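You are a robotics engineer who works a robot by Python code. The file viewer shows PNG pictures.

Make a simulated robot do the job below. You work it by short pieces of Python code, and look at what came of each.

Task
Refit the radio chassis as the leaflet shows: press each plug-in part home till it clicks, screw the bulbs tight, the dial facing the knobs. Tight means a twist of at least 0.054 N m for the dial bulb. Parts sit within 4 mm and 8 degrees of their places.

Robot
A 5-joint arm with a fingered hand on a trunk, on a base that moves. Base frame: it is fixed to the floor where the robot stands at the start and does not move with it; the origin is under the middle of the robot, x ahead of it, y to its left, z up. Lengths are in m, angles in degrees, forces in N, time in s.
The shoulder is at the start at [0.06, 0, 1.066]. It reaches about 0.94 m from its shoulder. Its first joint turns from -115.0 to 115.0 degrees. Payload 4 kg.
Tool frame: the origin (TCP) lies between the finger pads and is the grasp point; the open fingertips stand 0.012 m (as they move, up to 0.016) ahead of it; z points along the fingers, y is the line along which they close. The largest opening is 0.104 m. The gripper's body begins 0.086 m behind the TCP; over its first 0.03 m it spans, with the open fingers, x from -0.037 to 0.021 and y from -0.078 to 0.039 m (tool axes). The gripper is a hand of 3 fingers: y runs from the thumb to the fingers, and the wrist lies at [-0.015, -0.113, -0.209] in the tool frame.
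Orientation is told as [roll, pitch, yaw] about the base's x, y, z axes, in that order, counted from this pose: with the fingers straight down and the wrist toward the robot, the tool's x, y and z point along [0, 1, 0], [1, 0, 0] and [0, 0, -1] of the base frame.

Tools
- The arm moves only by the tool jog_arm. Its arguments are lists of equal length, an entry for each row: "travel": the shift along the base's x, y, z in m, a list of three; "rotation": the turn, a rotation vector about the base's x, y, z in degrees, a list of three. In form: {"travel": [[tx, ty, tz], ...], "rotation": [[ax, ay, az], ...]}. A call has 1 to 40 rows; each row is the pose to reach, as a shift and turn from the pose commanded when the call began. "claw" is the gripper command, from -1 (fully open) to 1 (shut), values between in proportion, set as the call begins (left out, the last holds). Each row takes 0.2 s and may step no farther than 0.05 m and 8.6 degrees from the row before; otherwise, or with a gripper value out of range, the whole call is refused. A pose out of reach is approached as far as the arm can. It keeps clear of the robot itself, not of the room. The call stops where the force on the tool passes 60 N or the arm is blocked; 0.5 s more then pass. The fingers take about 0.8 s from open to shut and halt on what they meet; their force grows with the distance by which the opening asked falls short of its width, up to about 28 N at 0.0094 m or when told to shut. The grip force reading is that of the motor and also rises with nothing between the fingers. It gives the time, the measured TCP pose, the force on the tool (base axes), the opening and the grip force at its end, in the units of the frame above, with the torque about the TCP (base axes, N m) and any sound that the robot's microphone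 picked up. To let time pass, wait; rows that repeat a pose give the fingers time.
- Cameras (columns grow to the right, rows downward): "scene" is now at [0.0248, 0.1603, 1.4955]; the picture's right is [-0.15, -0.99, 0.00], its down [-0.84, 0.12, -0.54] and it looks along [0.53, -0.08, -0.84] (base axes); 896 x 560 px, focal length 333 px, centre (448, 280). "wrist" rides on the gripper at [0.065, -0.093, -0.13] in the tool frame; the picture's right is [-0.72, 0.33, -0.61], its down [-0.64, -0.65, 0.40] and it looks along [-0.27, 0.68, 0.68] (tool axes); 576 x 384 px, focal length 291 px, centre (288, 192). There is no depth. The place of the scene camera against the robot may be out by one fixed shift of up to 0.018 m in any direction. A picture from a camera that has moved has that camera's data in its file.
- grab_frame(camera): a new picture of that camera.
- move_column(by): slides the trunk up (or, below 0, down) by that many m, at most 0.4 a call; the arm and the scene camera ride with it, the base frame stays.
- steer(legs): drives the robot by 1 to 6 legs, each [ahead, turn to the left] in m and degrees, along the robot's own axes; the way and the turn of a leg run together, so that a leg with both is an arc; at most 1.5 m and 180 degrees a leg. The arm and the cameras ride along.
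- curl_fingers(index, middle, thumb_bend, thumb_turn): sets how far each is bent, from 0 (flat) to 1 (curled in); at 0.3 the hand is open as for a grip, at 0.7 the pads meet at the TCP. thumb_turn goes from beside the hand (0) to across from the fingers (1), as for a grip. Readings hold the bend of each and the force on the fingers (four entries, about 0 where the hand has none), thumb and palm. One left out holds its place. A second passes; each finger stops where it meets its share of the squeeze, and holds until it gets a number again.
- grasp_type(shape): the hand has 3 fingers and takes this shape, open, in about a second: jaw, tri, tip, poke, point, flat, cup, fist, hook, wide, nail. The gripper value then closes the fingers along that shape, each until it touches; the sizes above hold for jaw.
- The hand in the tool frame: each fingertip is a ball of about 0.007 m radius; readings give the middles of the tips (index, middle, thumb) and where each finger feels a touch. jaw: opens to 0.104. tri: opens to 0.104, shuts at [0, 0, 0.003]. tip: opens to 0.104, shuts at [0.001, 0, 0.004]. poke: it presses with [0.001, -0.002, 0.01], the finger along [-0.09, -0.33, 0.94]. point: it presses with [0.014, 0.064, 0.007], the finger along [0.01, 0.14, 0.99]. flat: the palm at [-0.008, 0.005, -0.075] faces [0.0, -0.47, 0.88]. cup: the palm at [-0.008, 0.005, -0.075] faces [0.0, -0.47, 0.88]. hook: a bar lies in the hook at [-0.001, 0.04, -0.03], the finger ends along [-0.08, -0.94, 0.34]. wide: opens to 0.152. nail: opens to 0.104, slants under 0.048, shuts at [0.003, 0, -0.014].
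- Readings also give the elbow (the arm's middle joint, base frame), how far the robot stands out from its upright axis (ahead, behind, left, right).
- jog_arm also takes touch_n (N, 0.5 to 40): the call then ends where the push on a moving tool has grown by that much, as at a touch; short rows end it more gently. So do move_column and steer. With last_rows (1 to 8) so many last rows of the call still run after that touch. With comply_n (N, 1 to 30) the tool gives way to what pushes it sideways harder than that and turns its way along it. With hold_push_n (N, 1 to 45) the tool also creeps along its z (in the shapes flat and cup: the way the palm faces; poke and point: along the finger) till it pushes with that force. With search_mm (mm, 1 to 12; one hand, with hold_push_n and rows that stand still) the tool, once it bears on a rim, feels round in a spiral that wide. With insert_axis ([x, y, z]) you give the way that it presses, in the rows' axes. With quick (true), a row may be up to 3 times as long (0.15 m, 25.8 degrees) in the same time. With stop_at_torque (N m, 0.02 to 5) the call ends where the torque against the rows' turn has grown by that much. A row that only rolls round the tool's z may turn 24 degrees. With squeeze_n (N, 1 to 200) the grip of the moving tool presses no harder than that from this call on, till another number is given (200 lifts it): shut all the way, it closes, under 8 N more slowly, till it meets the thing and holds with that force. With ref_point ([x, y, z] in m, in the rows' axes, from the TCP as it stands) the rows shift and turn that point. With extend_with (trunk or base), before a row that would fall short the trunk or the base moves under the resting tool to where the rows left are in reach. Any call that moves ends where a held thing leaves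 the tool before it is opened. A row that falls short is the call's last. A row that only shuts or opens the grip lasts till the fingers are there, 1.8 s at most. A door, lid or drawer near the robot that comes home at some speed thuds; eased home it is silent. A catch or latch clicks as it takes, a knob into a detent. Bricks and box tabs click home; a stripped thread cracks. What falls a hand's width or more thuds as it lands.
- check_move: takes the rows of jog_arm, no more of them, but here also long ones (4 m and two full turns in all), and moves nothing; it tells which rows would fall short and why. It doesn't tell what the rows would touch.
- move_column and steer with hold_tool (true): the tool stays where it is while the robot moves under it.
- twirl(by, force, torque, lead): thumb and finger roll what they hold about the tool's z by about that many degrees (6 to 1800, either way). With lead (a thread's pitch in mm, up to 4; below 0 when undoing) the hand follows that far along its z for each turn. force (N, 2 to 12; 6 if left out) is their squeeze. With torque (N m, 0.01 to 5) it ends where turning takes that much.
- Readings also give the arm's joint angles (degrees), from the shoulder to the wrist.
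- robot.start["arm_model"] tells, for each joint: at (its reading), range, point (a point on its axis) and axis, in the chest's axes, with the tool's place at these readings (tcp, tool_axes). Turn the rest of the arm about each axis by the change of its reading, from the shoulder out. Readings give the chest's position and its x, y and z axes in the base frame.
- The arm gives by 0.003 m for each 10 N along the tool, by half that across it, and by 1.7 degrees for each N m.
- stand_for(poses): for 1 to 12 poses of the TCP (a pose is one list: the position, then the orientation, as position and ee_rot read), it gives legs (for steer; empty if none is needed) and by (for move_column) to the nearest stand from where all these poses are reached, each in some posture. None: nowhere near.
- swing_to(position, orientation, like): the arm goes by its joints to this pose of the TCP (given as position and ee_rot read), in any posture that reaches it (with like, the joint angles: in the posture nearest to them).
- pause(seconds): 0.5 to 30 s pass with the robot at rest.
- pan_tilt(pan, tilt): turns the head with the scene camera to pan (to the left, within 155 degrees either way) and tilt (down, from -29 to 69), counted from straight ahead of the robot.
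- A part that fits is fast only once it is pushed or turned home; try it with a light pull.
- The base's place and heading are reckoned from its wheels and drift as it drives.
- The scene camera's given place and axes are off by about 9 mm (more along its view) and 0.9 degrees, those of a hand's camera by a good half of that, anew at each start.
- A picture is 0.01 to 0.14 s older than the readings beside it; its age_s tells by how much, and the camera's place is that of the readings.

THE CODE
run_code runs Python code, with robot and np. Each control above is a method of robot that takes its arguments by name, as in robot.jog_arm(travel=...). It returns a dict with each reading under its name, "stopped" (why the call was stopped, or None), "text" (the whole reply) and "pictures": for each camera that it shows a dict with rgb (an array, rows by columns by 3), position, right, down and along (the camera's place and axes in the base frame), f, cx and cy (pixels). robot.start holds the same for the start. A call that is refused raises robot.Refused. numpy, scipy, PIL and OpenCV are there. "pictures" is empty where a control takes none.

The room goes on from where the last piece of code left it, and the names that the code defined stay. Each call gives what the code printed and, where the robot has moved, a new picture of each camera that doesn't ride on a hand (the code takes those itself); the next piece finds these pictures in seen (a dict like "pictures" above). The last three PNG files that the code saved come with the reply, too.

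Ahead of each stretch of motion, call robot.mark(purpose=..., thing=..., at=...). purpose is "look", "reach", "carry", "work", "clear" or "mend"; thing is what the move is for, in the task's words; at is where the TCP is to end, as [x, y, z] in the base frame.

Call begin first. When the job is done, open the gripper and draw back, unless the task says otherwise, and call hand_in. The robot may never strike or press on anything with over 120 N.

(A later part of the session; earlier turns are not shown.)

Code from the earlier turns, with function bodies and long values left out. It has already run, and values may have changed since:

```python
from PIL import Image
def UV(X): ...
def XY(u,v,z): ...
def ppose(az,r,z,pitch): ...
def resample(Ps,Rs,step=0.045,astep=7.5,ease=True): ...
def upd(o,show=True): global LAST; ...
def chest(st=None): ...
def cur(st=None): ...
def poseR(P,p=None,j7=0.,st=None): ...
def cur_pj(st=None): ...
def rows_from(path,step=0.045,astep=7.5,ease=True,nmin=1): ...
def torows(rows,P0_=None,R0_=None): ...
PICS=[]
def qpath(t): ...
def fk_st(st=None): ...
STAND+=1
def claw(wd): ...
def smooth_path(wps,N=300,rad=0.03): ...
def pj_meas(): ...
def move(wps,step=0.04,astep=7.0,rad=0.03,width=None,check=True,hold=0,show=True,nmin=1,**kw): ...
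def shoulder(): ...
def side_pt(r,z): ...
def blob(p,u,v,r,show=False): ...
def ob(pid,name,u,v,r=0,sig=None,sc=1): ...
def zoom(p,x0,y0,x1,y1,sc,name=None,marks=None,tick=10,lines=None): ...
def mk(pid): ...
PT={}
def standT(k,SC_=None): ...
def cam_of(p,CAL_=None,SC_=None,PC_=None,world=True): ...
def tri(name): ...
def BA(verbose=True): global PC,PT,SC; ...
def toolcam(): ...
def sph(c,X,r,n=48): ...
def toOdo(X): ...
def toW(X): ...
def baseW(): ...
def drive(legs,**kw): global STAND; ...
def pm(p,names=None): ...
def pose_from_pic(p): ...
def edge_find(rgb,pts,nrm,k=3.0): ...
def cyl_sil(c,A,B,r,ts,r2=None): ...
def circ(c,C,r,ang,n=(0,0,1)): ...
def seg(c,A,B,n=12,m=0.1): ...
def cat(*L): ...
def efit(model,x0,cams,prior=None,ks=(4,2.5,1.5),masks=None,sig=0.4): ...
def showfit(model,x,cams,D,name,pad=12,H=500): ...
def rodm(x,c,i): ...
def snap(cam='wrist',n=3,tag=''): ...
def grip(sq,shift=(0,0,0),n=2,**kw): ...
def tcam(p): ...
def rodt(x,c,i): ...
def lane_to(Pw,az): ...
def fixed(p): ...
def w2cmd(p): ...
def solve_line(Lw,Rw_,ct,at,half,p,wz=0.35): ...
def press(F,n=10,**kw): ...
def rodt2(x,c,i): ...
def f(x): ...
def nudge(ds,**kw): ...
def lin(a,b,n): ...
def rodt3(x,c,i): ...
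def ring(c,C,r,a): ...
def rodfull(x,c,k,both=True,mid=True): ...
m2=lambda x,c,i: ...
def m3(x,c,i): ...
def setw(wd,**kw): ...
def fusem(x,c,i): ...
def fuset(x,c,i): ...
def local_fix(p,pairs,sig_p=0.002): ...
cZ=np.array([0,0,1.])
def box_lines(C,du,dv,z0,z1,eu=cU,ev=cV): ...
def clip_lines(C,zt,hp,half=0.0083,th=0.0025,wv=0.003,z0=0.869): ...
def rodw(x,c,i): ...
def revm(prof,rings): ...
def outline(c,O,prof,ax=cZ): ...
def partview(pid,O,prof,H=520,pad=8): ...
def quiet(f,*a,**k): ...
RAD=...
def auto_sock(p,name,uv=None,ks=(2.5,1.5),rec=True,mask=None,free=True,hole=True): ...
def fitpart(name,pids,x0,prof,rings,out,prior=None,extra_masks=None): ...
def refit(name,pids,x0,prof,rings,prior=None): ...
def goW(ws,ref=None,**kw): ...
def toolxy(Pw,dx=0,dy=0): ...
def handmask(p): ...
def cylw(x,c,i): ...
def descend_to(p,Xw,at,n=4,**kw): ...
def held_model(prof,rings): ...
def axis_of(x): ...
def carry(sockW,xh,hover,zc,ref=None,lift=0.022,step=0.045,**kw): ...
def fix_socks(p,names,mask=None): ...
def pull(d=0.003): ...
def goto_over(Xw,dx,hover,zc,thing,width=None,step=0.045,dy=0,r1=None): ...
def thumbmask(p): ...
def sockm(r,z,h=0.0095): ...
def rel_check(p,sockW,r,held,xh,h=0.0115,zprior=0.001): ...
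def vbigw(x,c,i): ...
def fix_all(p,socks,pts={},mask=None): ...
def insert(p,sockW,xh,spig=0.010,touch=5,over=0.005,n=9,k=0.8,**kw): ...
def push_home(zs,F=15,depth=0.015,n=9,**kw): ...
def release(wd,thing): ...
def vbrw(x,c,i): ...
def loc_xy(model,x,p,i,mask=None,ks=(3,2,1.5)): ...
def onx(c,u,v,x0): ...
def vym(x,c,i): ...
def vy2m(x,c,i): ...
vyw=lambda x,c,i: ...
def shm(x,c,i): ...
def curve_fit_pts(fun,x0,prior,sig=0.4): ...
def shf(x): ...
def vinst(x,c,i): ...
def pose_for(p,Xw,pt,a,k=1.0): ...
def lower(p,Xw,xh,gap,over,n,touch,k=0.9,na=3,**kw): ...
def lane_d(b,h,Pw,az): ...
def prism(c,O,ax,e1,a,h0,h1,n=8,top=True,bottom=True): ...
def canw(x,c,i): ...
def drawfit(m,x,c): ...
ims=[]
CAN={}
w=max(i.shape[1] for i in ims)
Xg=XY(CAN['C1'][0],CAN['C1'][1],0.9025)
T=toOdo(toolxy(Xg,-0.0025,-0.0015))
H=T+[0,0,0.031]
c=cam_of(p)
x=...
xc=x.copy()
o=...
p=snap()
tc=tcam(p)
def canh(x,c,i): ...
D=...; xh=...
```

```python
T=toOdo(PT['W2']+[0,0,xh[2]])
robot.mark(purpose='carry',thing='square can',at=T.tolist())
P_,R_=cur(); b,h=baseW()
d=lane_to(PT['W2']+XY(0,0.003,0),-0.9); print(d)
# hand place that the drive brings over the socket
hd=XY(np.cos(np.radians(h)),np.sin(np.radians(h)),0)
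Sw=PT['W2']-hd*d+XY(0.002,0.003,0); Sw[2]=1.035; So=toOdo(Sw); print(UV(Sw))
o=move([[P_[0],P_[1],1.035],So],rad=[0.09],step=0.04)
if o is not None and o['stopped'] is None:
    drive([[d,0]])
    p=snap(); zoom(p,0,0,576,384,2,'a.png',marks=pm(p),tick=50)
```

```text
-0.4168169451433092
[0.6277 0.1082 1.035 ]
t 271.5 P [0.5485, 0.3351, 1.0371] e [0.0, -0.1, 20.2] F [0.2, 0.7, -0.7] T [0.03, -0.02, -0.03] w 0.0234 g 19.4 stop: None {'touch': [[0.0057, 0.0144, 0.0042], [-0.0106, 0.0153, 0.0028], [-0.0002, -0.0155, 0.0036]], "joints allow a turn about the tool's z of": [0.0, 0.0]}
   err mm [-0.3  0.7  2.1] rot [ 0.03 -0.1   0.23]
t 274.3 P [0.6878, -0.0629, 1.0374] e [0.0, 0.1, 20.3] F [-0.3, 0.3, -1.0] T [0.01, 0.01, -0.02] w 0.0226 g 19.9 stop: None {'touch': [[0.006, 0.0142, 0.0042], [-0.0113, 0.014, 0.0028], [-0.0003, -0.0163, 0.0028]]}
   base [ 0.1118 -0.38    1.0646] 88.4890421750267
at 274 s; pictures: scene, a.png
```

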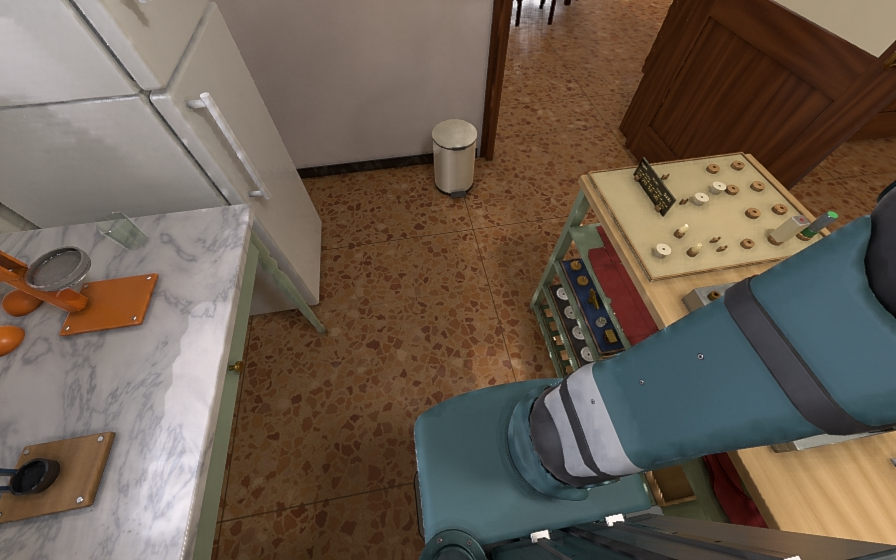

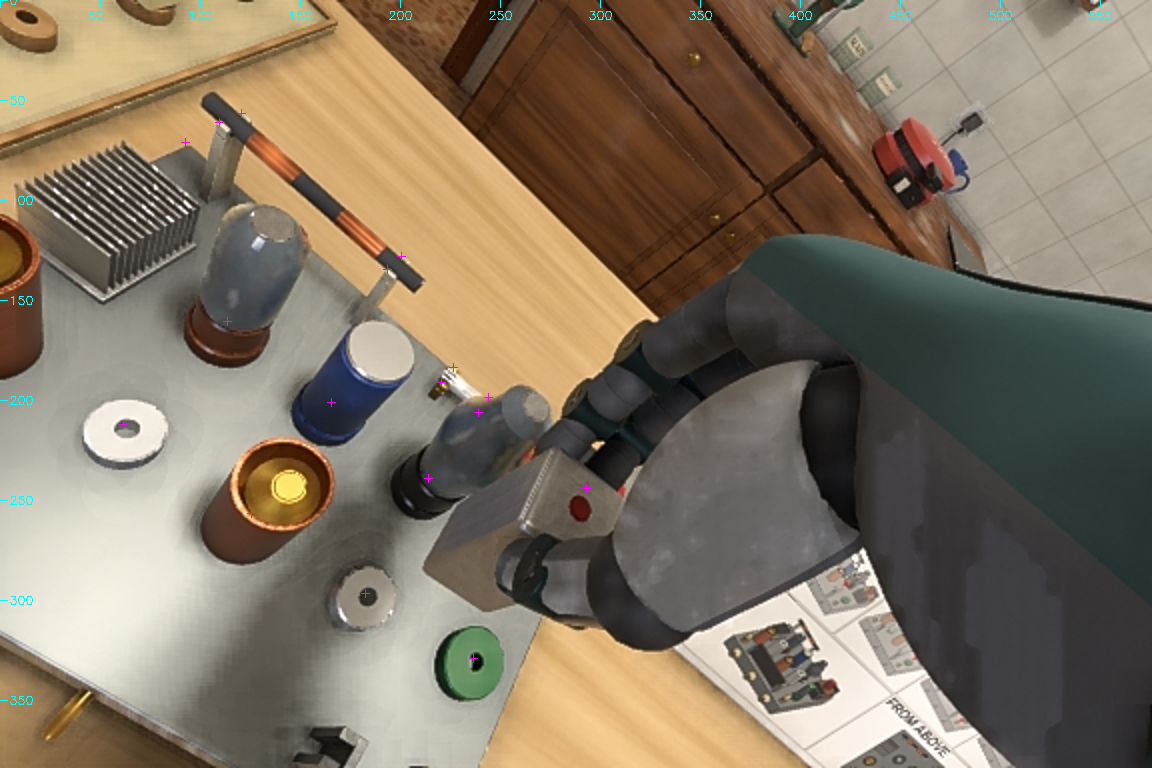

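```python
for n,uv in dict(W1=(63.5,214),W2=(184,298.3),G=(238,331)).items(): auto_sock(p,n,uv=uv,ks=(3,2,1.5),free=False)
ob(p['id'],'cBL',93.5,72.8,sig=0.8); ob(p['id'],'pLn',111.5,64,sig=0.8)
BA(False); print(baseW())
tc=tcam(p); xh,D=efit(canh,xh,[tc],[0.003,0.003,0.0005,0.03,0.03,0.05],masks=[thumbmask(p)],ks=(2.5,2,1.5,1.0)); showfit(canh,xh,[tc],D,'b.png')
fix_all(p,['W1','W2','G'])
print('tool azimuth',np.degrees(np.arctan2(*UV(fixed(p)[1][:,1])[[1,0]])))
zs,o=lower(p,PT['W2']+cZ*0.017,xh,0.035,0.0,2,None,k=0.8,na=2) if 0 else (None,None)
s,(P_,p0,j0,R0_)=pose_for(p,PT['W2']+cZ*0.017,xh[:3],axis_of(xh),0.8)
```

```text
98 W1 n 45 uv [ 63.7 214.6] d mm [-0.6 -2.4] r [ 4.2  13.82]
   98 W2 n 45 uv [184.  298.6] d mm [-0.8 -2. ] r [ 4.18 13.53]
   98 G n 42 uv [237.9 331. ] d mm [-0.7 -2. ] r [ 4.1  16.65]
(array([ 0.1124, -0.3781,  1.0646]), np.float64(88.51324210766873))
  efit n 28 rms px 0.27 x [-0.0044 -0.0013  0.0626  0.0296 -0.0008  0.0233] sd mm [ 0.18  0.2   0.47  2.52  5.94 10.05]
   98 W1 n 45 uv [ 63.7 214.6] d mm [ 0. -0.] r [ 4.2  13.83]
   98 W2 n 45 uv [184.  298.6] d mm [-0.   0.1] r [ 4.18 13.54]
   98 G n 42 uv [238. 331.] d mm [0. 0.] r [ 4.1  16.66]
  local fix mm [0.0591 0.0177 0.3847] res [-0.1 -0.   0.1 -0.  -0.   0. ]
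tool azimuth -0.6394789951781353
  lateral mm [ -1.7   2.8 -74.2] lean [-0.   1.8] p,j7 [53.  -0.1] -> [53.   2.2] TCP shift [ -1.6   1.2 -74.1]
at 274 s; pictures: b.png
```

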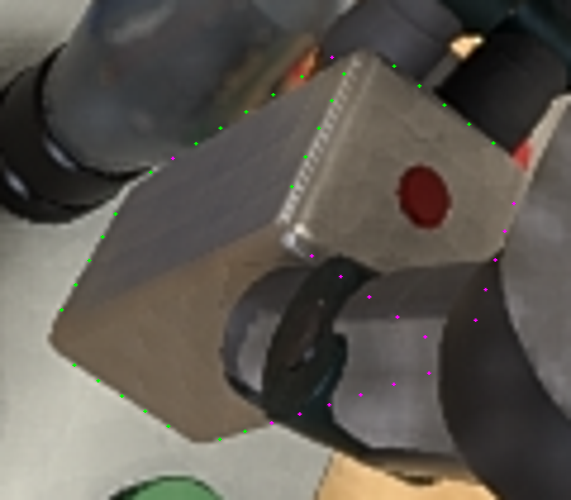

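```python
def glide(s,base,n=4,front=0.5,**kw):
    P_,p0,j0,R0_=base; W=[]
    for i in range(n):
        t=(i+1)/n; w=min(1,t/front); w=np.sin(w*np.pi/2); tz=np.sin(t*np.pi/2)*0.5+t*0.5
        W.append((np.r_[P_[:2]+(s[:2]-P_[:2])*w,P_[2]+(s[2]-P_[2])*tz],p0+(s[3]-p0)*w,j0+(s[4]-j0)*w))
    return upd(robot.jog_arm(**torows([(w[0],poseR(*w)) for w in W],P_,R0_),**kw))
glide(s,(P_,p0,j0,R0_),5)
p=snap(); fix_all(p,['W1','G'])
x,S_=rel_check(p,PT['W2'],RAD['W2'],canh,xh,h=0.012) if 0 else (None,None)
tc=tcam(p); xh,D=efit(canh,xh,[tc],[0.003,0.003,0.0005,0.03,0.03,0.05],masks=[thumbmask(p)],ks=(2.5,2,1.5,1.0)); showfit(canh,xh,[tc],D,'b.png')
print('can azimuth',np.degrees(np.arctan2(*UV(fixed(p)[1]@np.array([np.sin(xh[5]),np.cos(xh[5]),0]))[[1,0]])))
pose_for(p,PT['W2'],xh[:3],axis_of(xh),0.8)
zoom(p,0,0,576,384,2,'a.png',marks=pm(p),tick=50)
```

```text
t 275.8 P [0.6854, -0.0615, 0.9634] e [1.3, -0.1, 18.2] F [0.4, 0.0, -1.6] T [0.02, 0.05, 0.02] w 0.0222 g 20.3 stop: None {'touch': [[0.0064, 0.0147, 0.0032], [-0.0108, 0.0147, 0.0033], [-0.0012, -0.0159, 0.0031]], "joints allow a turn about the tool's z of": [0.0, 0.0]}
   99 W1 n 45 uv [ 72.9 184.2] d mm [-1.4  0.8] r [ 4.22 13.76]
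   99 G n 15 uv [287.  322.4] d mm [-1.6  0.6] r [ 4.18 16.62]
  local fix mm [ 1.5106 -0.7298 -0.1455] res [ 0.   0.1  0.  -0.2]
  efit n 26 rms px 0.28 x [-0.0048 -0.0015  0.0627  0.0252 -0.0002  0.0456] sd mm [ 0.19  0.24  0.46  2.75  6.5  12.16]
can azimuth -0.06819670130500763
  lateral mm [ -0.6   0.1 -17.8] lean [-0.3  0. ] p,j7 [52.7  2.4] -> [52.9  2.4] TCP shift [ -0.3   0.  -17.8]
at 276 s; pictures: scene, b.png, a.png
```

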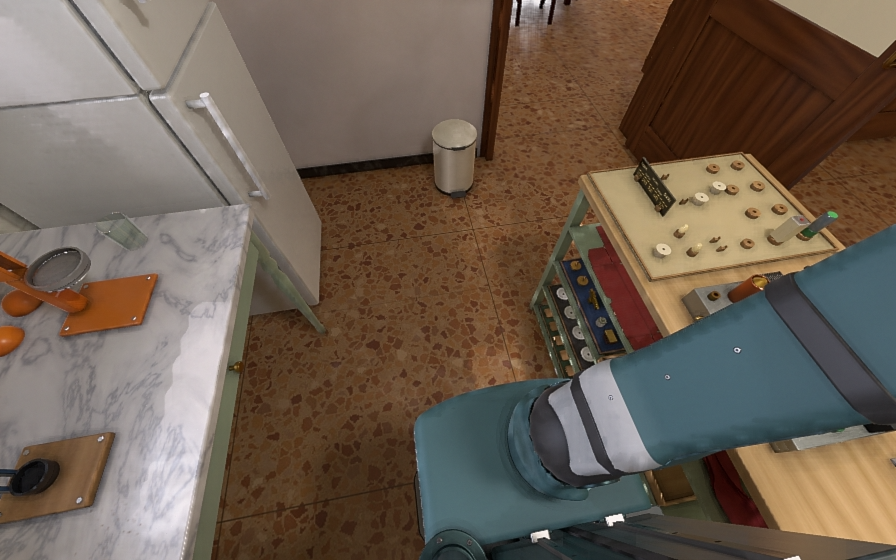

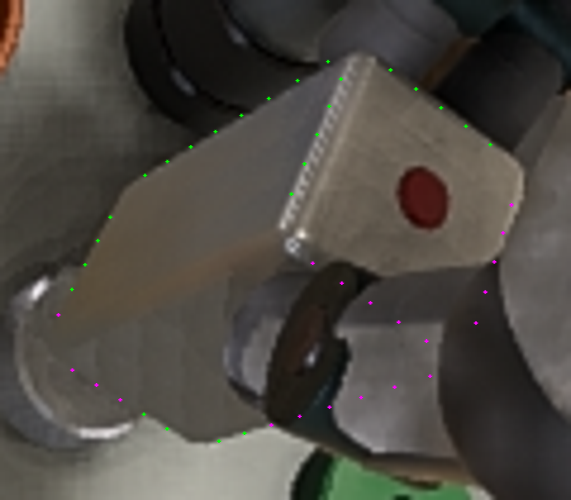

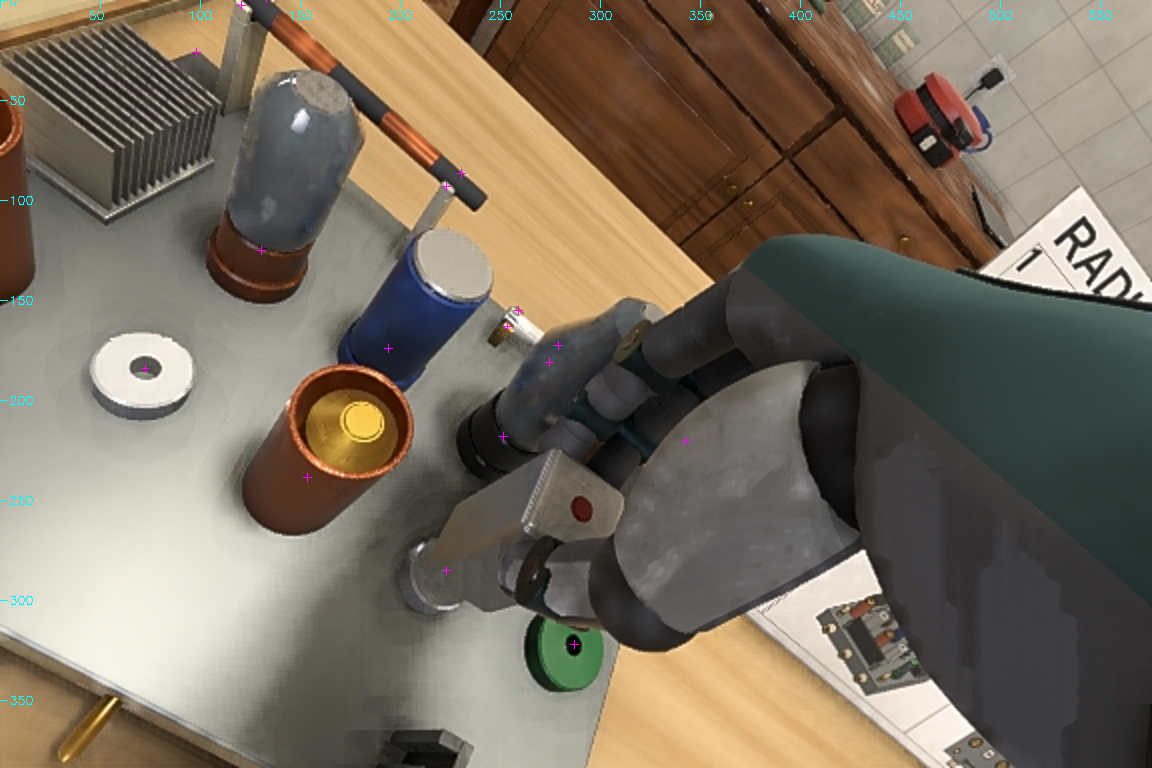

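```python
robot.mark(purpose='work',thing='square can',at=(cur()[0]-[0,0,0.018]).tolist())
zs,o=insert(p,PT['W2'],xh)
if not o.get('heard') and cur()[0][2]-zs<0.0065:
    o=push_home(zs,14,0.014)
p=snap(); zoom(p,170,190,370,330,5,'a.png')
tc=tcam(p); x,D=efit(canh,xh,[tc],[0.003,0.003,0.002,0.03,0.03,0.05],masks=[thumbmask(p)],ks=(2.5,2,1.5,1.0))
print('can azimuth',np.degrees(np.arctan2(*UV(fixed(p)[1]@np.array([np.sin(x[5]),np.cos(x[5]),0]))[[1,0]])))
```

```text
tip lateral mm [-0.6  0.1] down -17.8 lean [-0.3  0. ] p,j7 [52.9  2.4]
t 278.5 P [0.6846, -0.0597, 0.9434] e [1.4, 0.4, 18.2] F [0.4, -0.2, 0.5] T [0.03, -0.02, 0.01] w 0.0222 g 19.6 stop: stopped in row 11: the force on the tool changed by as much as was asked; the commanded pose now lies on the row's line, as far along as the tool got {'touch': [[0.005, 0.0138, 0.0035], [-0.0109, 0.0138, 0.0033], [0.001, -0.0157, 0.0025]], "joints allow a turn about the tool's z of": [0.0, 0.0], 'heard': 'snap', 'stopped in row 11': "the force on the tool changed by as much as was asked; the commanded pose now lies on the row's line, as far along as the tool got"}
  left to seat mm -1.8 [15.2, 4.5, 0.1, 0.0, 19.3, 0.0] HEARD snap
  efit n 28 rms px 0.28 x [-0.0051 -0.0011  0.0632  0.0342 -0.0091  0.0184] sd mm [ 0.31  0.36  1.05  3.06 10.22 10.51]
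can azimuth -1.573354456382127
at 279 s; pictures: scene, a.png
```

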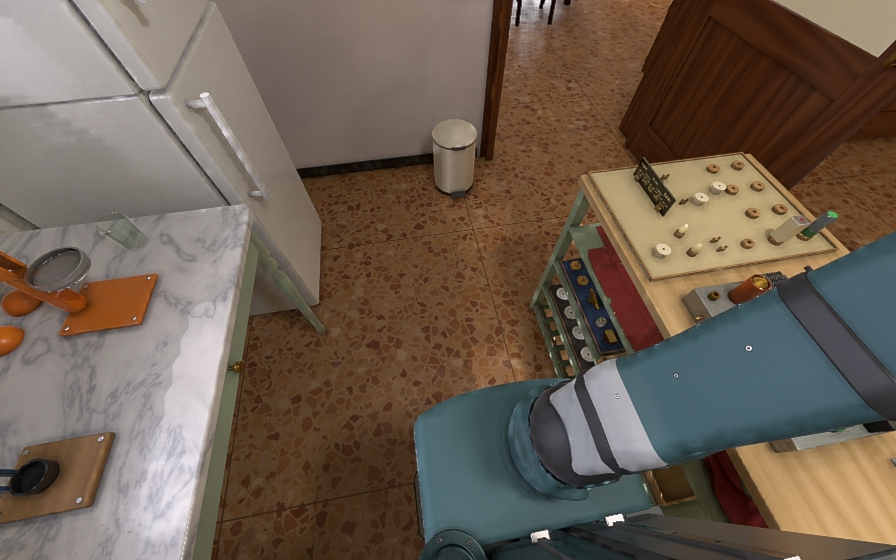

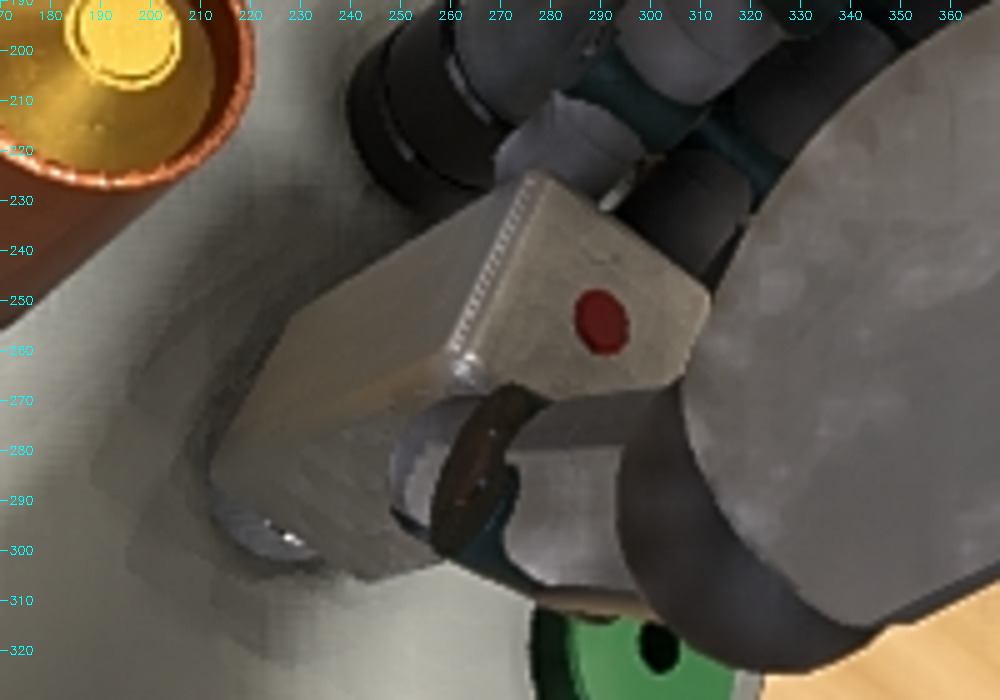

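```python
release(0.036,'square can')
P_,R_=cur(); Xg=XY(CAN['C2'][0],CAN['C2'][1],0.9025)
robot.mark(purpose='reach',thing='square can',at=toOdo(Xg).tolist())
o=move([[P_[0],P_[1],0.998]],step=0.025)
d=lane_to(Xg,-1.0); print(d)
drive([[d,0]])
p=snap(); zoom(p,0,0,576,384,2,'a.png',marks=pm(p),tick=50)
```

```text
t 279.6 P [0.6845, -0.0615, 0.9426] e [1.4, 0.4, 18.2] F [0.3, -0.1, 0.5] T [-0.02, 0.0, -0.02] w 0.0371 g 0.0 stop: None {'mean force': [0.65, 0.67, 0.58], "joints allow a turn about the tool's z of": [0.0, 0.0]}
t 281.1 P [0.6856, -0.0619, 0.9997] e [0.1, 0.0, 20.1] F [-1.0, 0.1, -0.2] T [-0.02, 0.04, 0.02] w 0.037 g 0.0 stop: None {"joints allow a turn about the tool's z of": [0.0, 0.0]}
   err mm [ 1.1 -0.4  1.7] rot [ 0.08  0.03 -0.15]
0.3342713329509646
t 283.5 P [0.5766, 0.2495, 1.0] e [0.0, 0.0, 19.7] F [0.2, 0.1, -1.0] T [-0.02, -0.02, -0.03] w 0.037 g 0.0 stop: None 
   base [ 0.1215 -0.0457  1.0632] 88.0892421374694
at 283 s; pictures: scene, a.png
```

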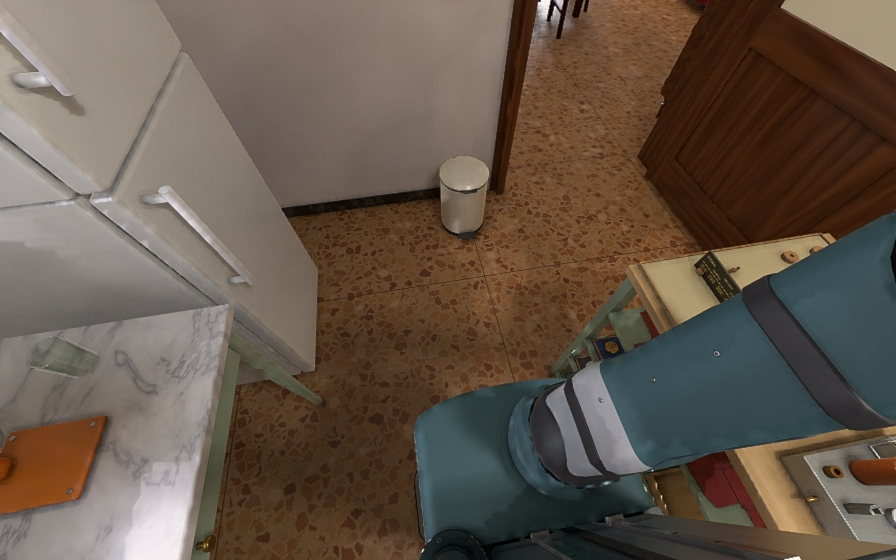

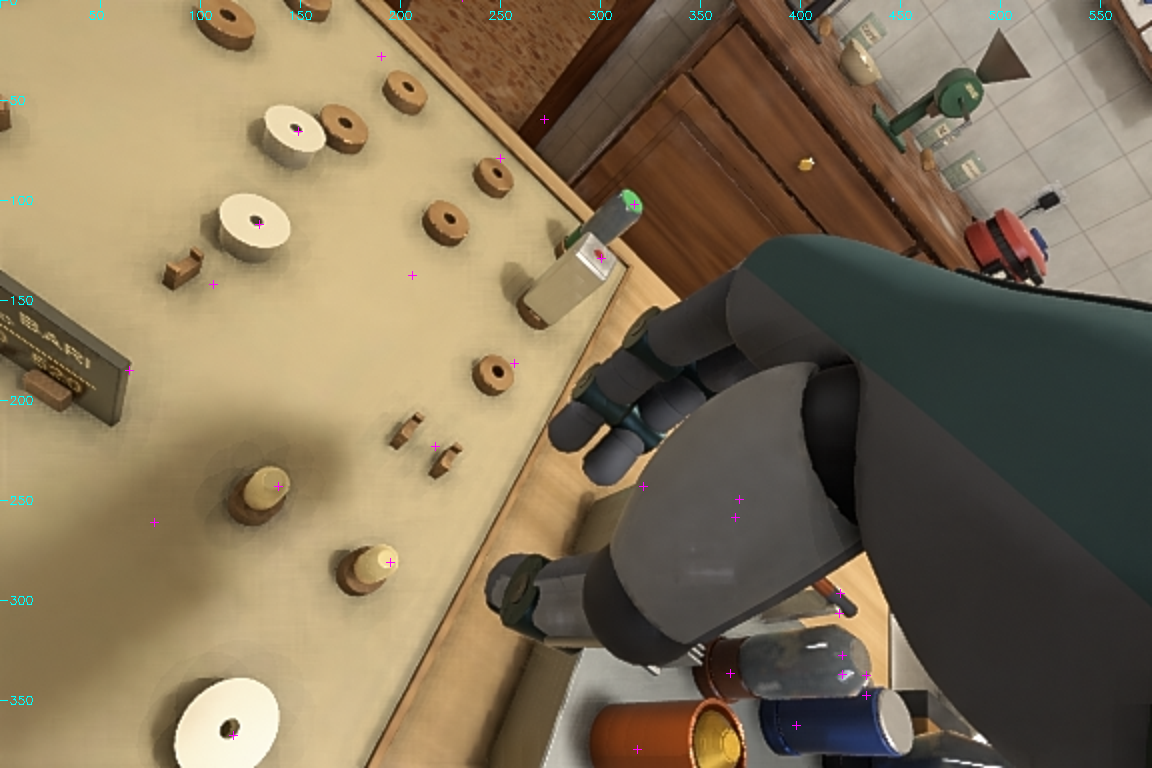

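```python
def dark_centroid(p,u,v,r=5,red=False):
    im=p['rgb'].astype(float); x0,y0=int(u-r),int(v-r); w=im[y0:y0+2*r+1,x0:x0+2*r+1]
    g=(w[...,0]-w[...,1]) if red else -w.mean(2); lo,hi=np.percentile(g,25),g.max(); m=np.clip((g-lo)/(0.5*(hi-lo))-0.3,0,1)
    yy,xx=np.mgrid[:m.shape[0],:m.shape[1]]; return np.array([(m*xx).sum()/m.sum()+x0+0.5,(m*yy).sum()/m.sum()+y0+0.5])
pts=dict(K1=dark_centroid(p,147.5,63.8,4),K2=dark_centroid(p,128,110.3,5),K3=dark_centroid(p,115,364,8),C2=dark_centroid(p,299.3,127,4,True),eye=(315.8,101.2)); print(pts)
for n,uv in pts.items(): ob(p['id'],n,*uv,sig=0.5)
BA(False); print(baseW(), UV(PT['C2']))
Xg=PT['C2'].copy(); Xg[2]=0.9025; T=toOdo(toolxy(Xg,-0.0025,-0.0015)); P_,R_=cur()
H=T+[0,0,0.031]
move([[H[0],H[1],0.975],H],rad=[0.035],step=0.045,width=0.048)
p=snap(); c=cam_of(p)
zoom(p,0,0,576,384,2,'a.png',marks=pm(p),tick=50)
x,D=efit(canw,np.r_[UV(PT['C2'])[:2],-0.02,0.0141,0.8411,0.9044],[c],[0.003,0.003,0.1,0.0002,0.0005,0.0005],masks=[handmask(p)],ks=(4,3,2,1.2)); showfit(canw,x,[c],D,'b.png',H=600)
print('tool azimuth',np.degrees(np.arctan2(*UV(fixed(p)[1][:,1])[[1,0]])))
```

```text
{'K1': array([148.0397,  64.0573]), 'K2': array([128.194 , 110.3391]), 'K3': array([114.7984, 364.3559]), 'C2': array([299.7018, 127.1045]), 'eye': (315.8, 101.2)}
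(array([ 0.1204, -0.0485,  1.0632]), np.float64(88.10332901734586)) [0.8619 0.0186 0.9072]
t 285.6 P [0.7992, 0.3367, 0.9343] e [0.1, 0.1, 20.2] F [-0.1, 0.6, 0.3] T [0.0, -0.01, 0.03] w 0.047 g 0.0 stop: None {"joints allow a turn about the tool's z of": [0.0, 0.0]}
   err mm [-1.5 -0.9  0.8] rot [ 0.07  0.14 -0.21]
  efit n 35 rms px 0.22 x [ 0.8602  0.0173 -0.0327  0.0141  0.8413  0.9041] sd mm [0.19 0.15 9.85 0.07 0.43 0.34]
tool azimuth -0.5366614837013383
at 286 s; pictures: scene, a.png, b.png
```

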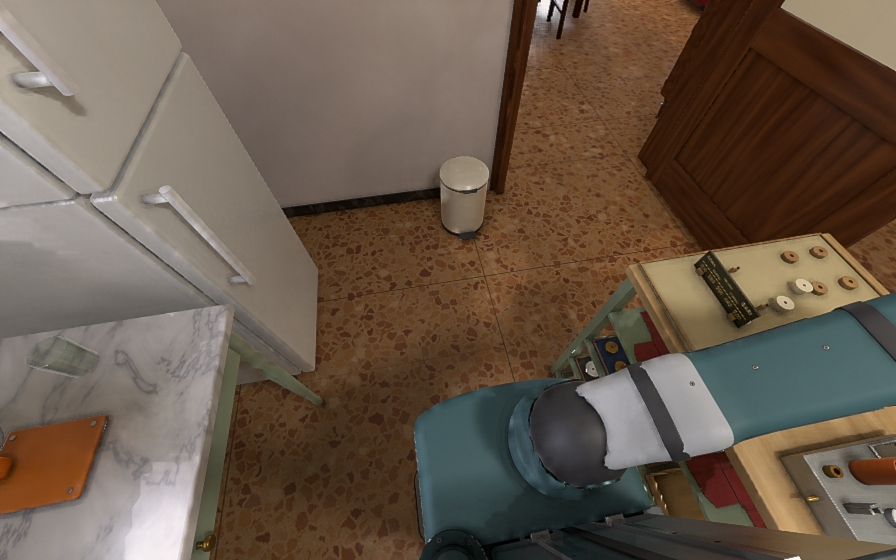

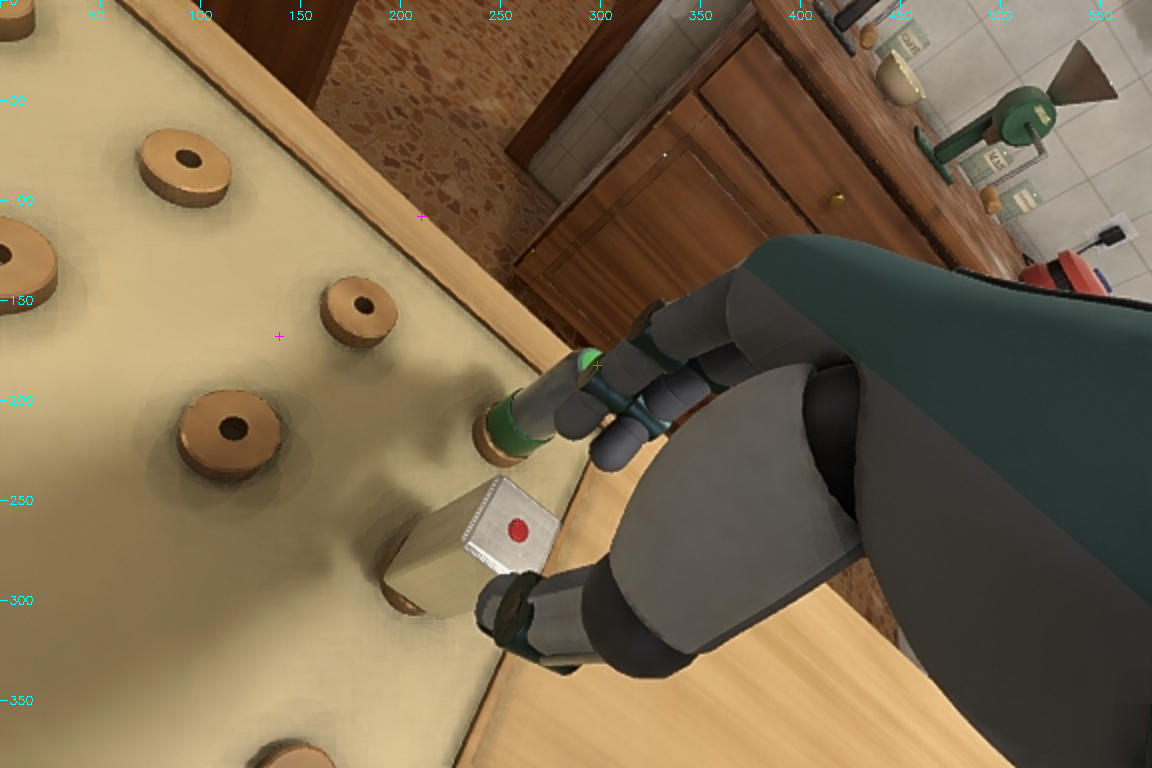

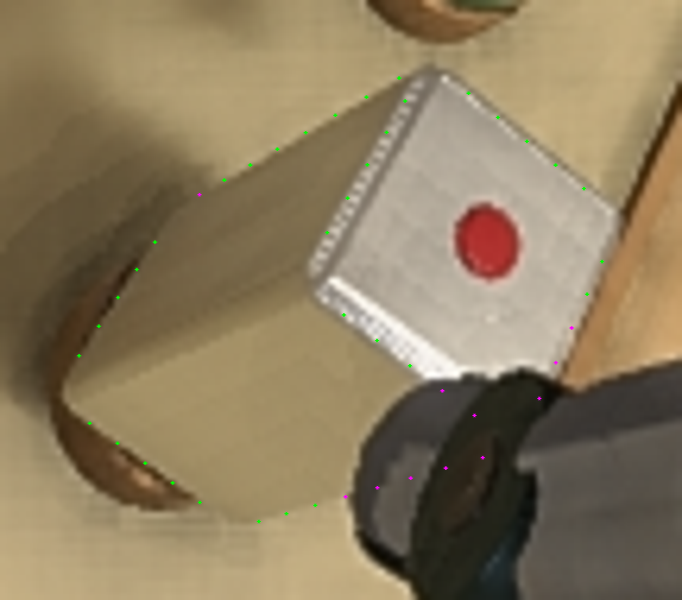

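```python
xc=x.copy()
descend_to(p,XY(xc[0],xc[1],0.8975),(-0.0025,-0.0015,0.0035))
o=grip(20,n=1)
if o['grip_force']<5: o=grip(20,n=1)
p=snap(); tc=tcam(p)
xh,D=efit(canh,[-0.003,-0.0015,0.0625,0,0,0],[tc],[0.003,0.003,0.001,0.03,0.03,0.05],masks=[thumbmask(p)],ks=(3,2,1.5,1.0)); showfit(canh,xh,[tc],D,'b.png')
if o['grip_force']>10 and 0.02<o['width']<0.03 and abs(xh[5])<0.06:
    robot.mark(purpose='carry',thing='square can',at=toOdo(PT['W1']+[0,0,xh[2]]).tolist())
    P_,R_=cur(); b,h=baseW()
    d=lane_to(PT['W1']+XY(0,0.003,0),-0.9); print(d)
    hd=XY(np.cos(np.radians(h)),np.sin(np.radians(h)),0)
    Sw=PT['W1']-hd*d+XY(0.002,0.003,0); Sw[2]=1.035; So=toOdo(Sw); print(UV(Sw))
    o=move([[P_[0],P_[1],1.035],So],rad=[0.09],step=0.04)
    if o is not None and o['stopped'] is None:
        drive([[d,0]])
        p=snap(); zoom(p,0,0,576,384,2,'a.png',marks=pm(p),tick=50)
```

```text
go mm [  0.5   0.4 -32.5]
t 286.8 P [0.8009, 0.3371, 0.9033] e [0.1, 0.0, 20.2] F [0.5, 0.4, -0.4] T [0.05, 0.02, -0.01] w 0.047 g 0.0 stop: None {"joints allow a turn about the tool's z of": [0.0, 0.0]}
t 288.3 P [0.8009, 0.337, 0.9035] e [0.1, 0.0, 20.2] F [0.5, 0.3, -0.4] T [-0.02, -0.07, 0.01] w 0.0245 g 19.9 stop: None {'mean force': [0.11, -0.13, 0.16], 'touch': [[0.006, 0.0141, 0.0037], [-0.0112, 0.0128, 0.0045], [-0.0008, -0.0162, 0.0034]], "joints allow a turn about the tool's z of": [0.0, 0.0]}
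   fingers [8.0, 6.4, 0.0, 0.0, 14.1, 0.0] [[0.0056, 0.0183, 0.0042], [-0.0106, 0.0185, 0.004], [0.0003, -0.0219, 0.0032]] {'touch': [[0.006, 0.0141, 0.0037], [-0.0112, 0.0128, 0.0045], [-0.0008, -0.0162, 0.0034]]}
  efit n 30 rms px 0.19 x [-0.0019 -0.0025  0.0633 -0.0144  0.0005 -0.0464] sd mm [0.23 0.25 0.71 2.87 7.66 9.51]
-0.20293092927897344
[0.6259 0.018  1.035 ]
t 291.1 P [0.5772, 0.2518, 1.0342] e [0.0, 0.0, 20.1] F [0.2, 0.1, -0.5] T [-0.03, 0.0, 0.0] w 0.0223 g 20.2 stop: None {'touch': [[0.0058, 0.0141, 0.0042], [-0.0115, 0.0136, 0.0043], [0.0012, -0.0159, 0.0034]], "joints allow a turn about the tool's z of": [0.0, 0.0]}
   err mm [-2.6  1.5 -0.8] rot [-0.01 -0.01  0.17]
t 292.7 P [0.6461, 0.0566, 1.0355] e [0.0, 0.0, 20.0] F [0.1, -0.4, -0.1] T [-0.04, 0.02, -0.02] w 0.0223 g 19.9 stop: None {'touch': [[0.006, 0.0139, 0.0041], [-0.0117, 0.0135, 0.0037], [0.0001, -0.0161, 0.0034]]}
   base [ 0.1134 -0.2551  1.0631] 87.96380311227222
at 293 s; pictures: scene, b.png, a.png
```

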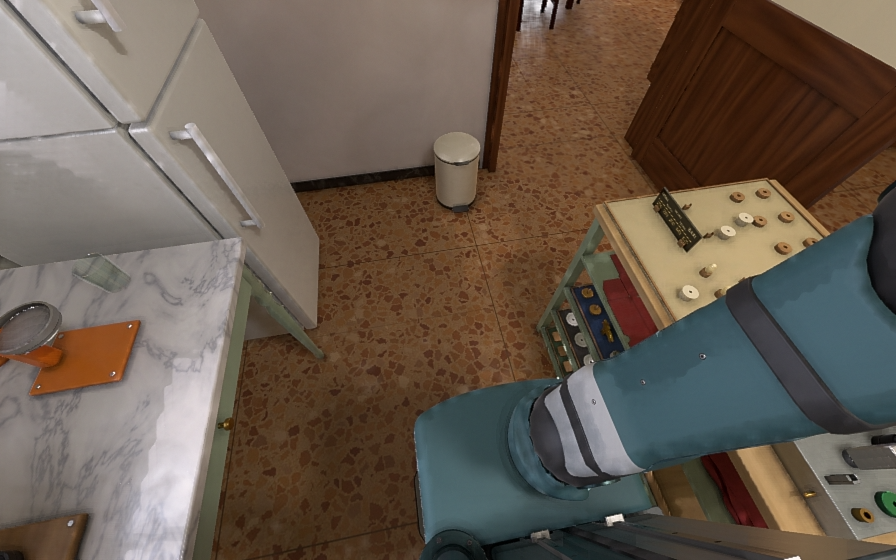

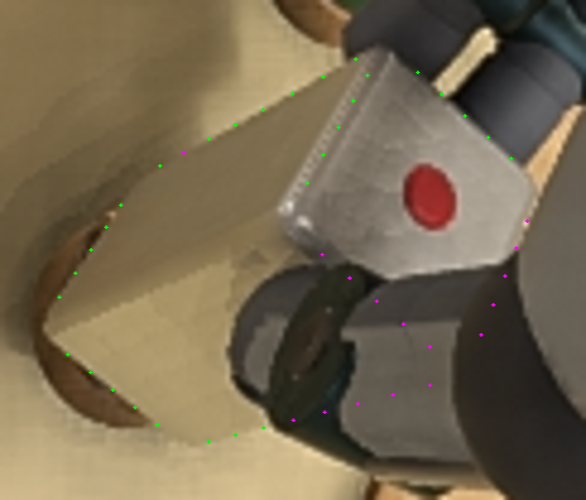

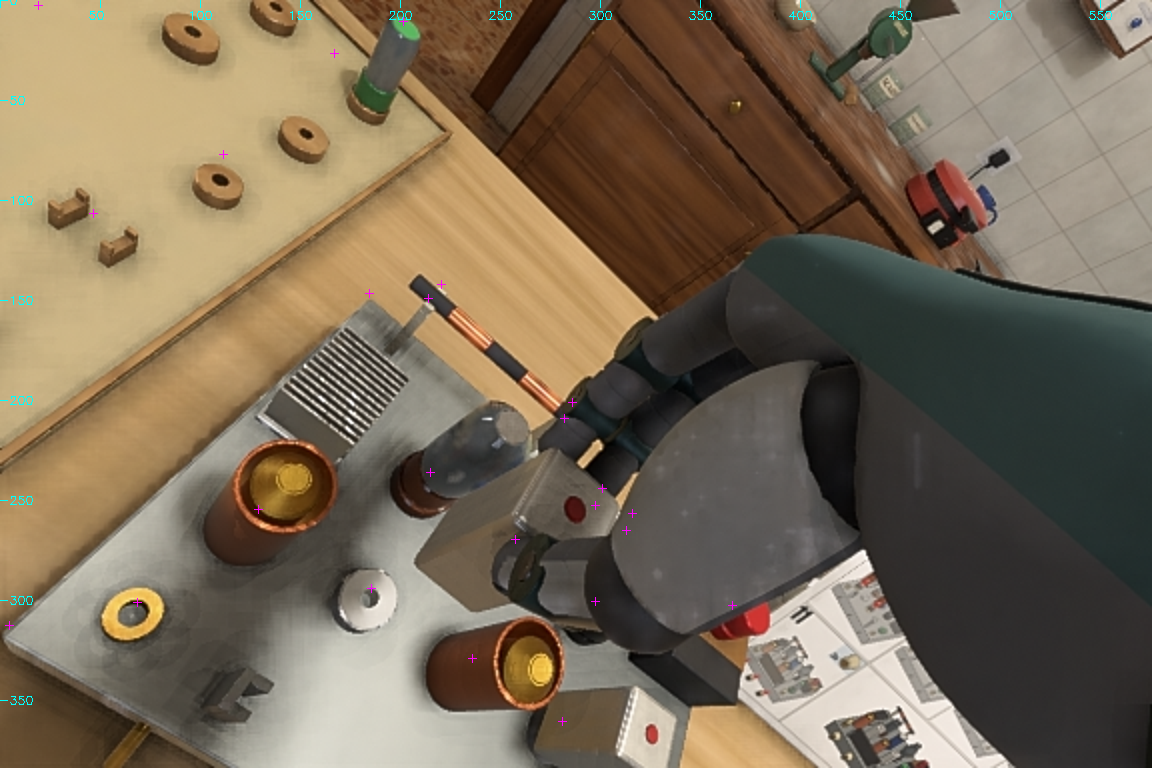

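```python
for n,uv in dict(W1=(185.5,299.5),L1=(66.3,307)).items(): auto_sock(p,n,uv=uv,ks=(3,2,1.5),free=False)
ob(p['id'],'cBL',184.3,150,sig=0.8); ob(p['id'],'pLn',214,152.8,sig=0.8); ob(p['id'],'eye',203.2,14.5,sig=0.7); ob(p['id'],'cFL',3.5,319.5,sig=1.0)
BA(False); print(baseW())
tc=tcam(p); xh,D=efit(canh,np.r_[0.0,-0.002,0.063,-0.04,0,-0.03],[tc],[0.003,0.003,0.0005,0.03,0.03,0.05],masks=[thumbmask(p)],ks=(3.5,2.5,2,1.5,1.0)); showfit(canh,xh,[tc],D,'b.png')
fix_all(p,['W1','L1'],dict(eye=(203.2,14.5)))
print('can azimuth',np.degrees(np.arctan2(*UV(fixed(p)[1]@np.array([np.sin(xh[5]),np.cos(xh[5]),0]))[[1,0]])))
s,base=pose_for(p,PT['W1']+cZ*0.017,xh[:3],axis_of(xh),0.8)
zoom(p,0,120,300,384,4,'a.png',marks=pm(p),tick=20)
```

```text
104 W1 n 44 uv [184.5 299.2] d mm [-4.2 -1.5] r [ 4.21 13.85]
   104 L1 n 45 uv [ 66.8 306.7] d mm [-3.5 -1.7] r [4.65 9.04]
(array([ 0.1175, -0.2563,  1.0631]), np.float64(88.31528882399925))
  efit n 32 rms px 0.33 x [-0.0018 -0.0024  0.0627  0.0067 -0.0141 -0.0813] sd mm [0.17 0.19 0.42 2.79 4.52 8.98]
   104 W1 n 44 uv [184.5 299.2] d mm [-0.1  0.1] r [ 4.22 13.85]
   104 L1 n 45 uv [ 66.8 306.7] d mm [ 0. -0.] r [4.66 9.05]
  local fix mm [0.084  0.104  0.9204] res [ 0.2  0.   0.1  0.1 -0.5 -0.2]
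can azimuth -5.148739159633742
  lateral mm [ -1.4  -0.6 -73.3] lean [-0.7  0.5] p,j7 [53.1 -0. ] -> [53.7  0.6] TCP shift [ -0.8  -1.  -73.3]
at 293 s; pictures: b.png, a.png
```

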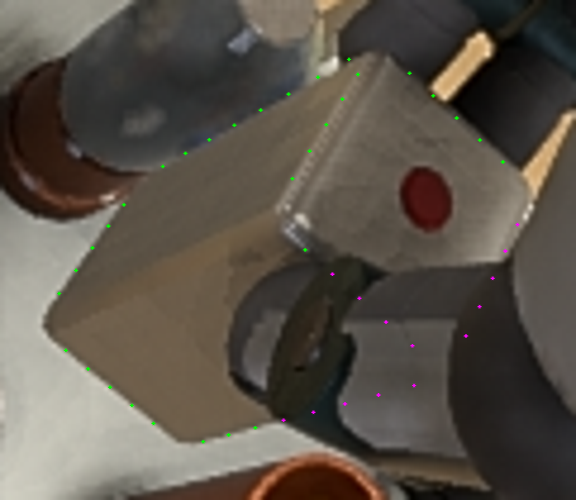

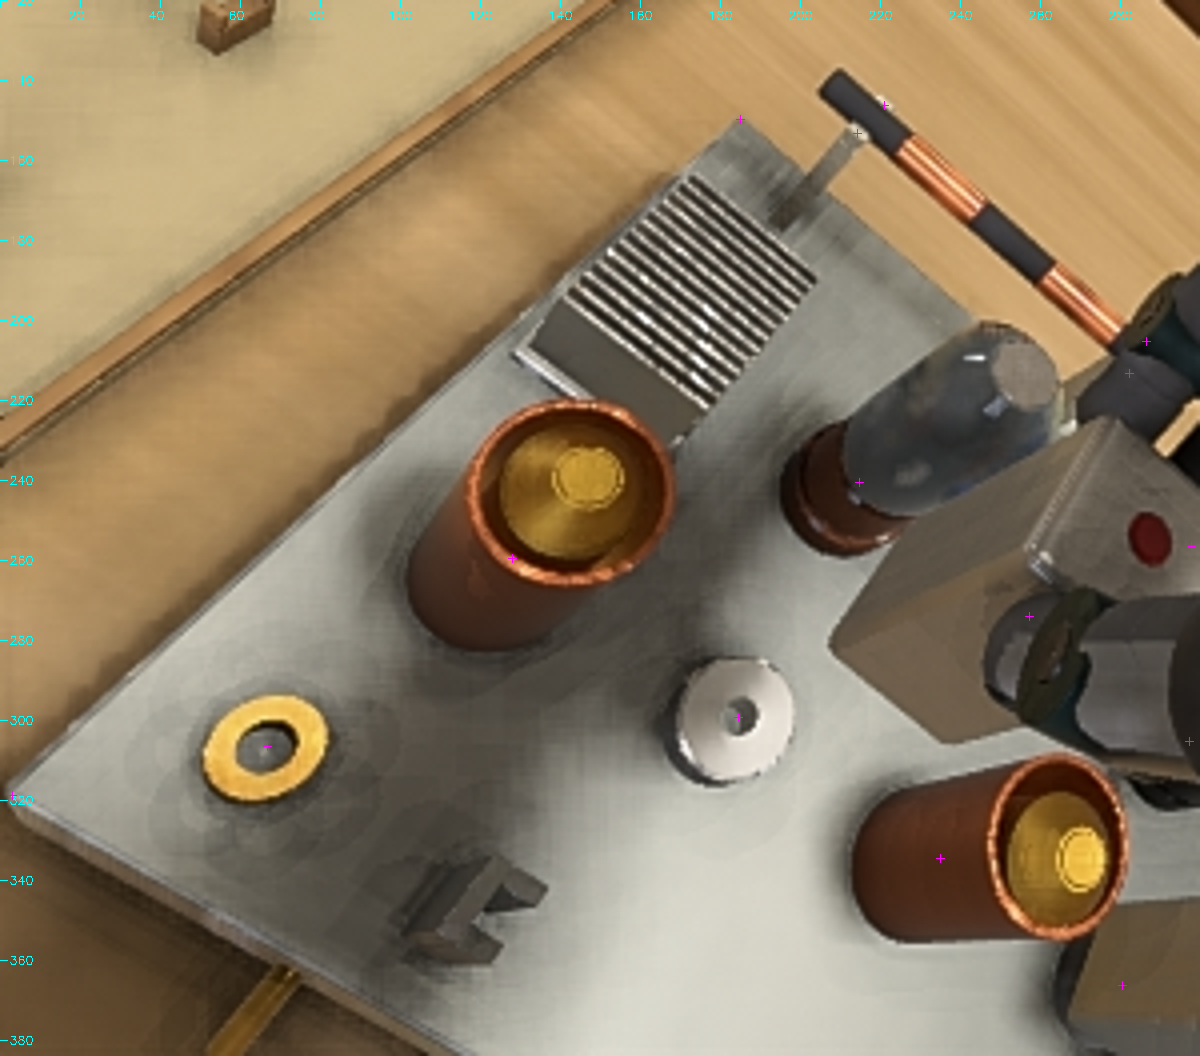

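```python
def pose_fixed(p,Xw,pt,pp,j7):
    Pw,Rw=fixed(p); f_,dR=w2cmd(p); Rz,t=standT(STAND)
    P_,R_=cur(); p0,j0=pj_meas(); R0_=poseR(P_,p0,j0); E=(Rz.T@Rw)@R0_.T; So=f_(Xw); P=P_.copy()
    for _ in range(6): P=So-E@poseR(P,pp,j7)@pt
    print('  lateral mm',(UV(Xw-(Pw+Rw@pt))*1000).round(1),'TCP shift',(UV(Rz@(P-P_))*1000).round(1))
    return np.r_[P,pp,j7],(P_,p0,j0,R0_)
s,base=pose_fixed(p,PT['W1']+cZ*0.017,xh[:3],53.6,-1.2)
glide(s,base,5)
p=snap(); fix_all(p,['L1'])
tc=tcam(p); xh,D=efit(canh,xh,[tc],[0.003,0.003,0.0005,0.03,0.03,0.05],masks=[thumbmask(p)],ks=(2.5,2,1.5,1.0)); showfit(canh,xh,[tc],D,'b.png')
print('can azimuth',np.degrees(np.arctan2(*UV(fixed(p)[1]@np.array([np.sin(xh[5]),np.cos(xh[5]),0]))[[1,0]])))
pose_for(p,PT['W1'],xh[:3],axis_of(xh),0.0)
zoom(p,0,0,576,384,2,'a.png',marks=pm(p),tick=50,lines=[(circ(cam_of(p),PT['W1'],RAD['W1'],np.arange(-90,91,5))[0],(0,255,255)),(circ(cam_of(p),PT['W1']-cZ*0.012,RAD['W1'],np.arange(-90,91,5))[0],(0,255,255))])
```

```text
lateral mm [ -1.4  -0.6 -73.3] TCP shift [ -0.9   0.2 -73.3]
t 294.2 P [0.6455, 0.0546, 0.9612] e [-0.7, 0.7, 21.0] F [-0.1, 0.3, -0.2] T [0.0, -0.02, -0.01] w 0.0215 g 19.8 stop: None {'touch': [[0.0058, 0.0127, 0.0037], [-0.0104, 0.0128, 0.0047], [-0.0001, -0.0172, 0.0022]], "joints allow a turn about the tool's z of": [0.0, 0.0]}
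   105 L1 n 45 uv [ 78.3 283. ] d mm [1.5 0.3] r [4.7  9.06]
  local fix mm [-1.465  -0.3193 -0.274 ] res [-0.   0.1]
  efit n 27 rms px 0.32 x [-0.0012 -0.0024  0.0627 -0.004  -0.0106 -0.0372] sd mm [ 0.18  0.22  0.47  2.74  6.14 10.69]
can azimuth -1.6874670079505376
  lateral mm [ -0.2   0.3 -15.8] lean [0.  0.4] p,j7 [53.6 -1.1] -> [53.6 -1.1] TCP shift [ -0.2   0.3 -15.8]
at 294 s; pictures: scene, b.png, a.png
```

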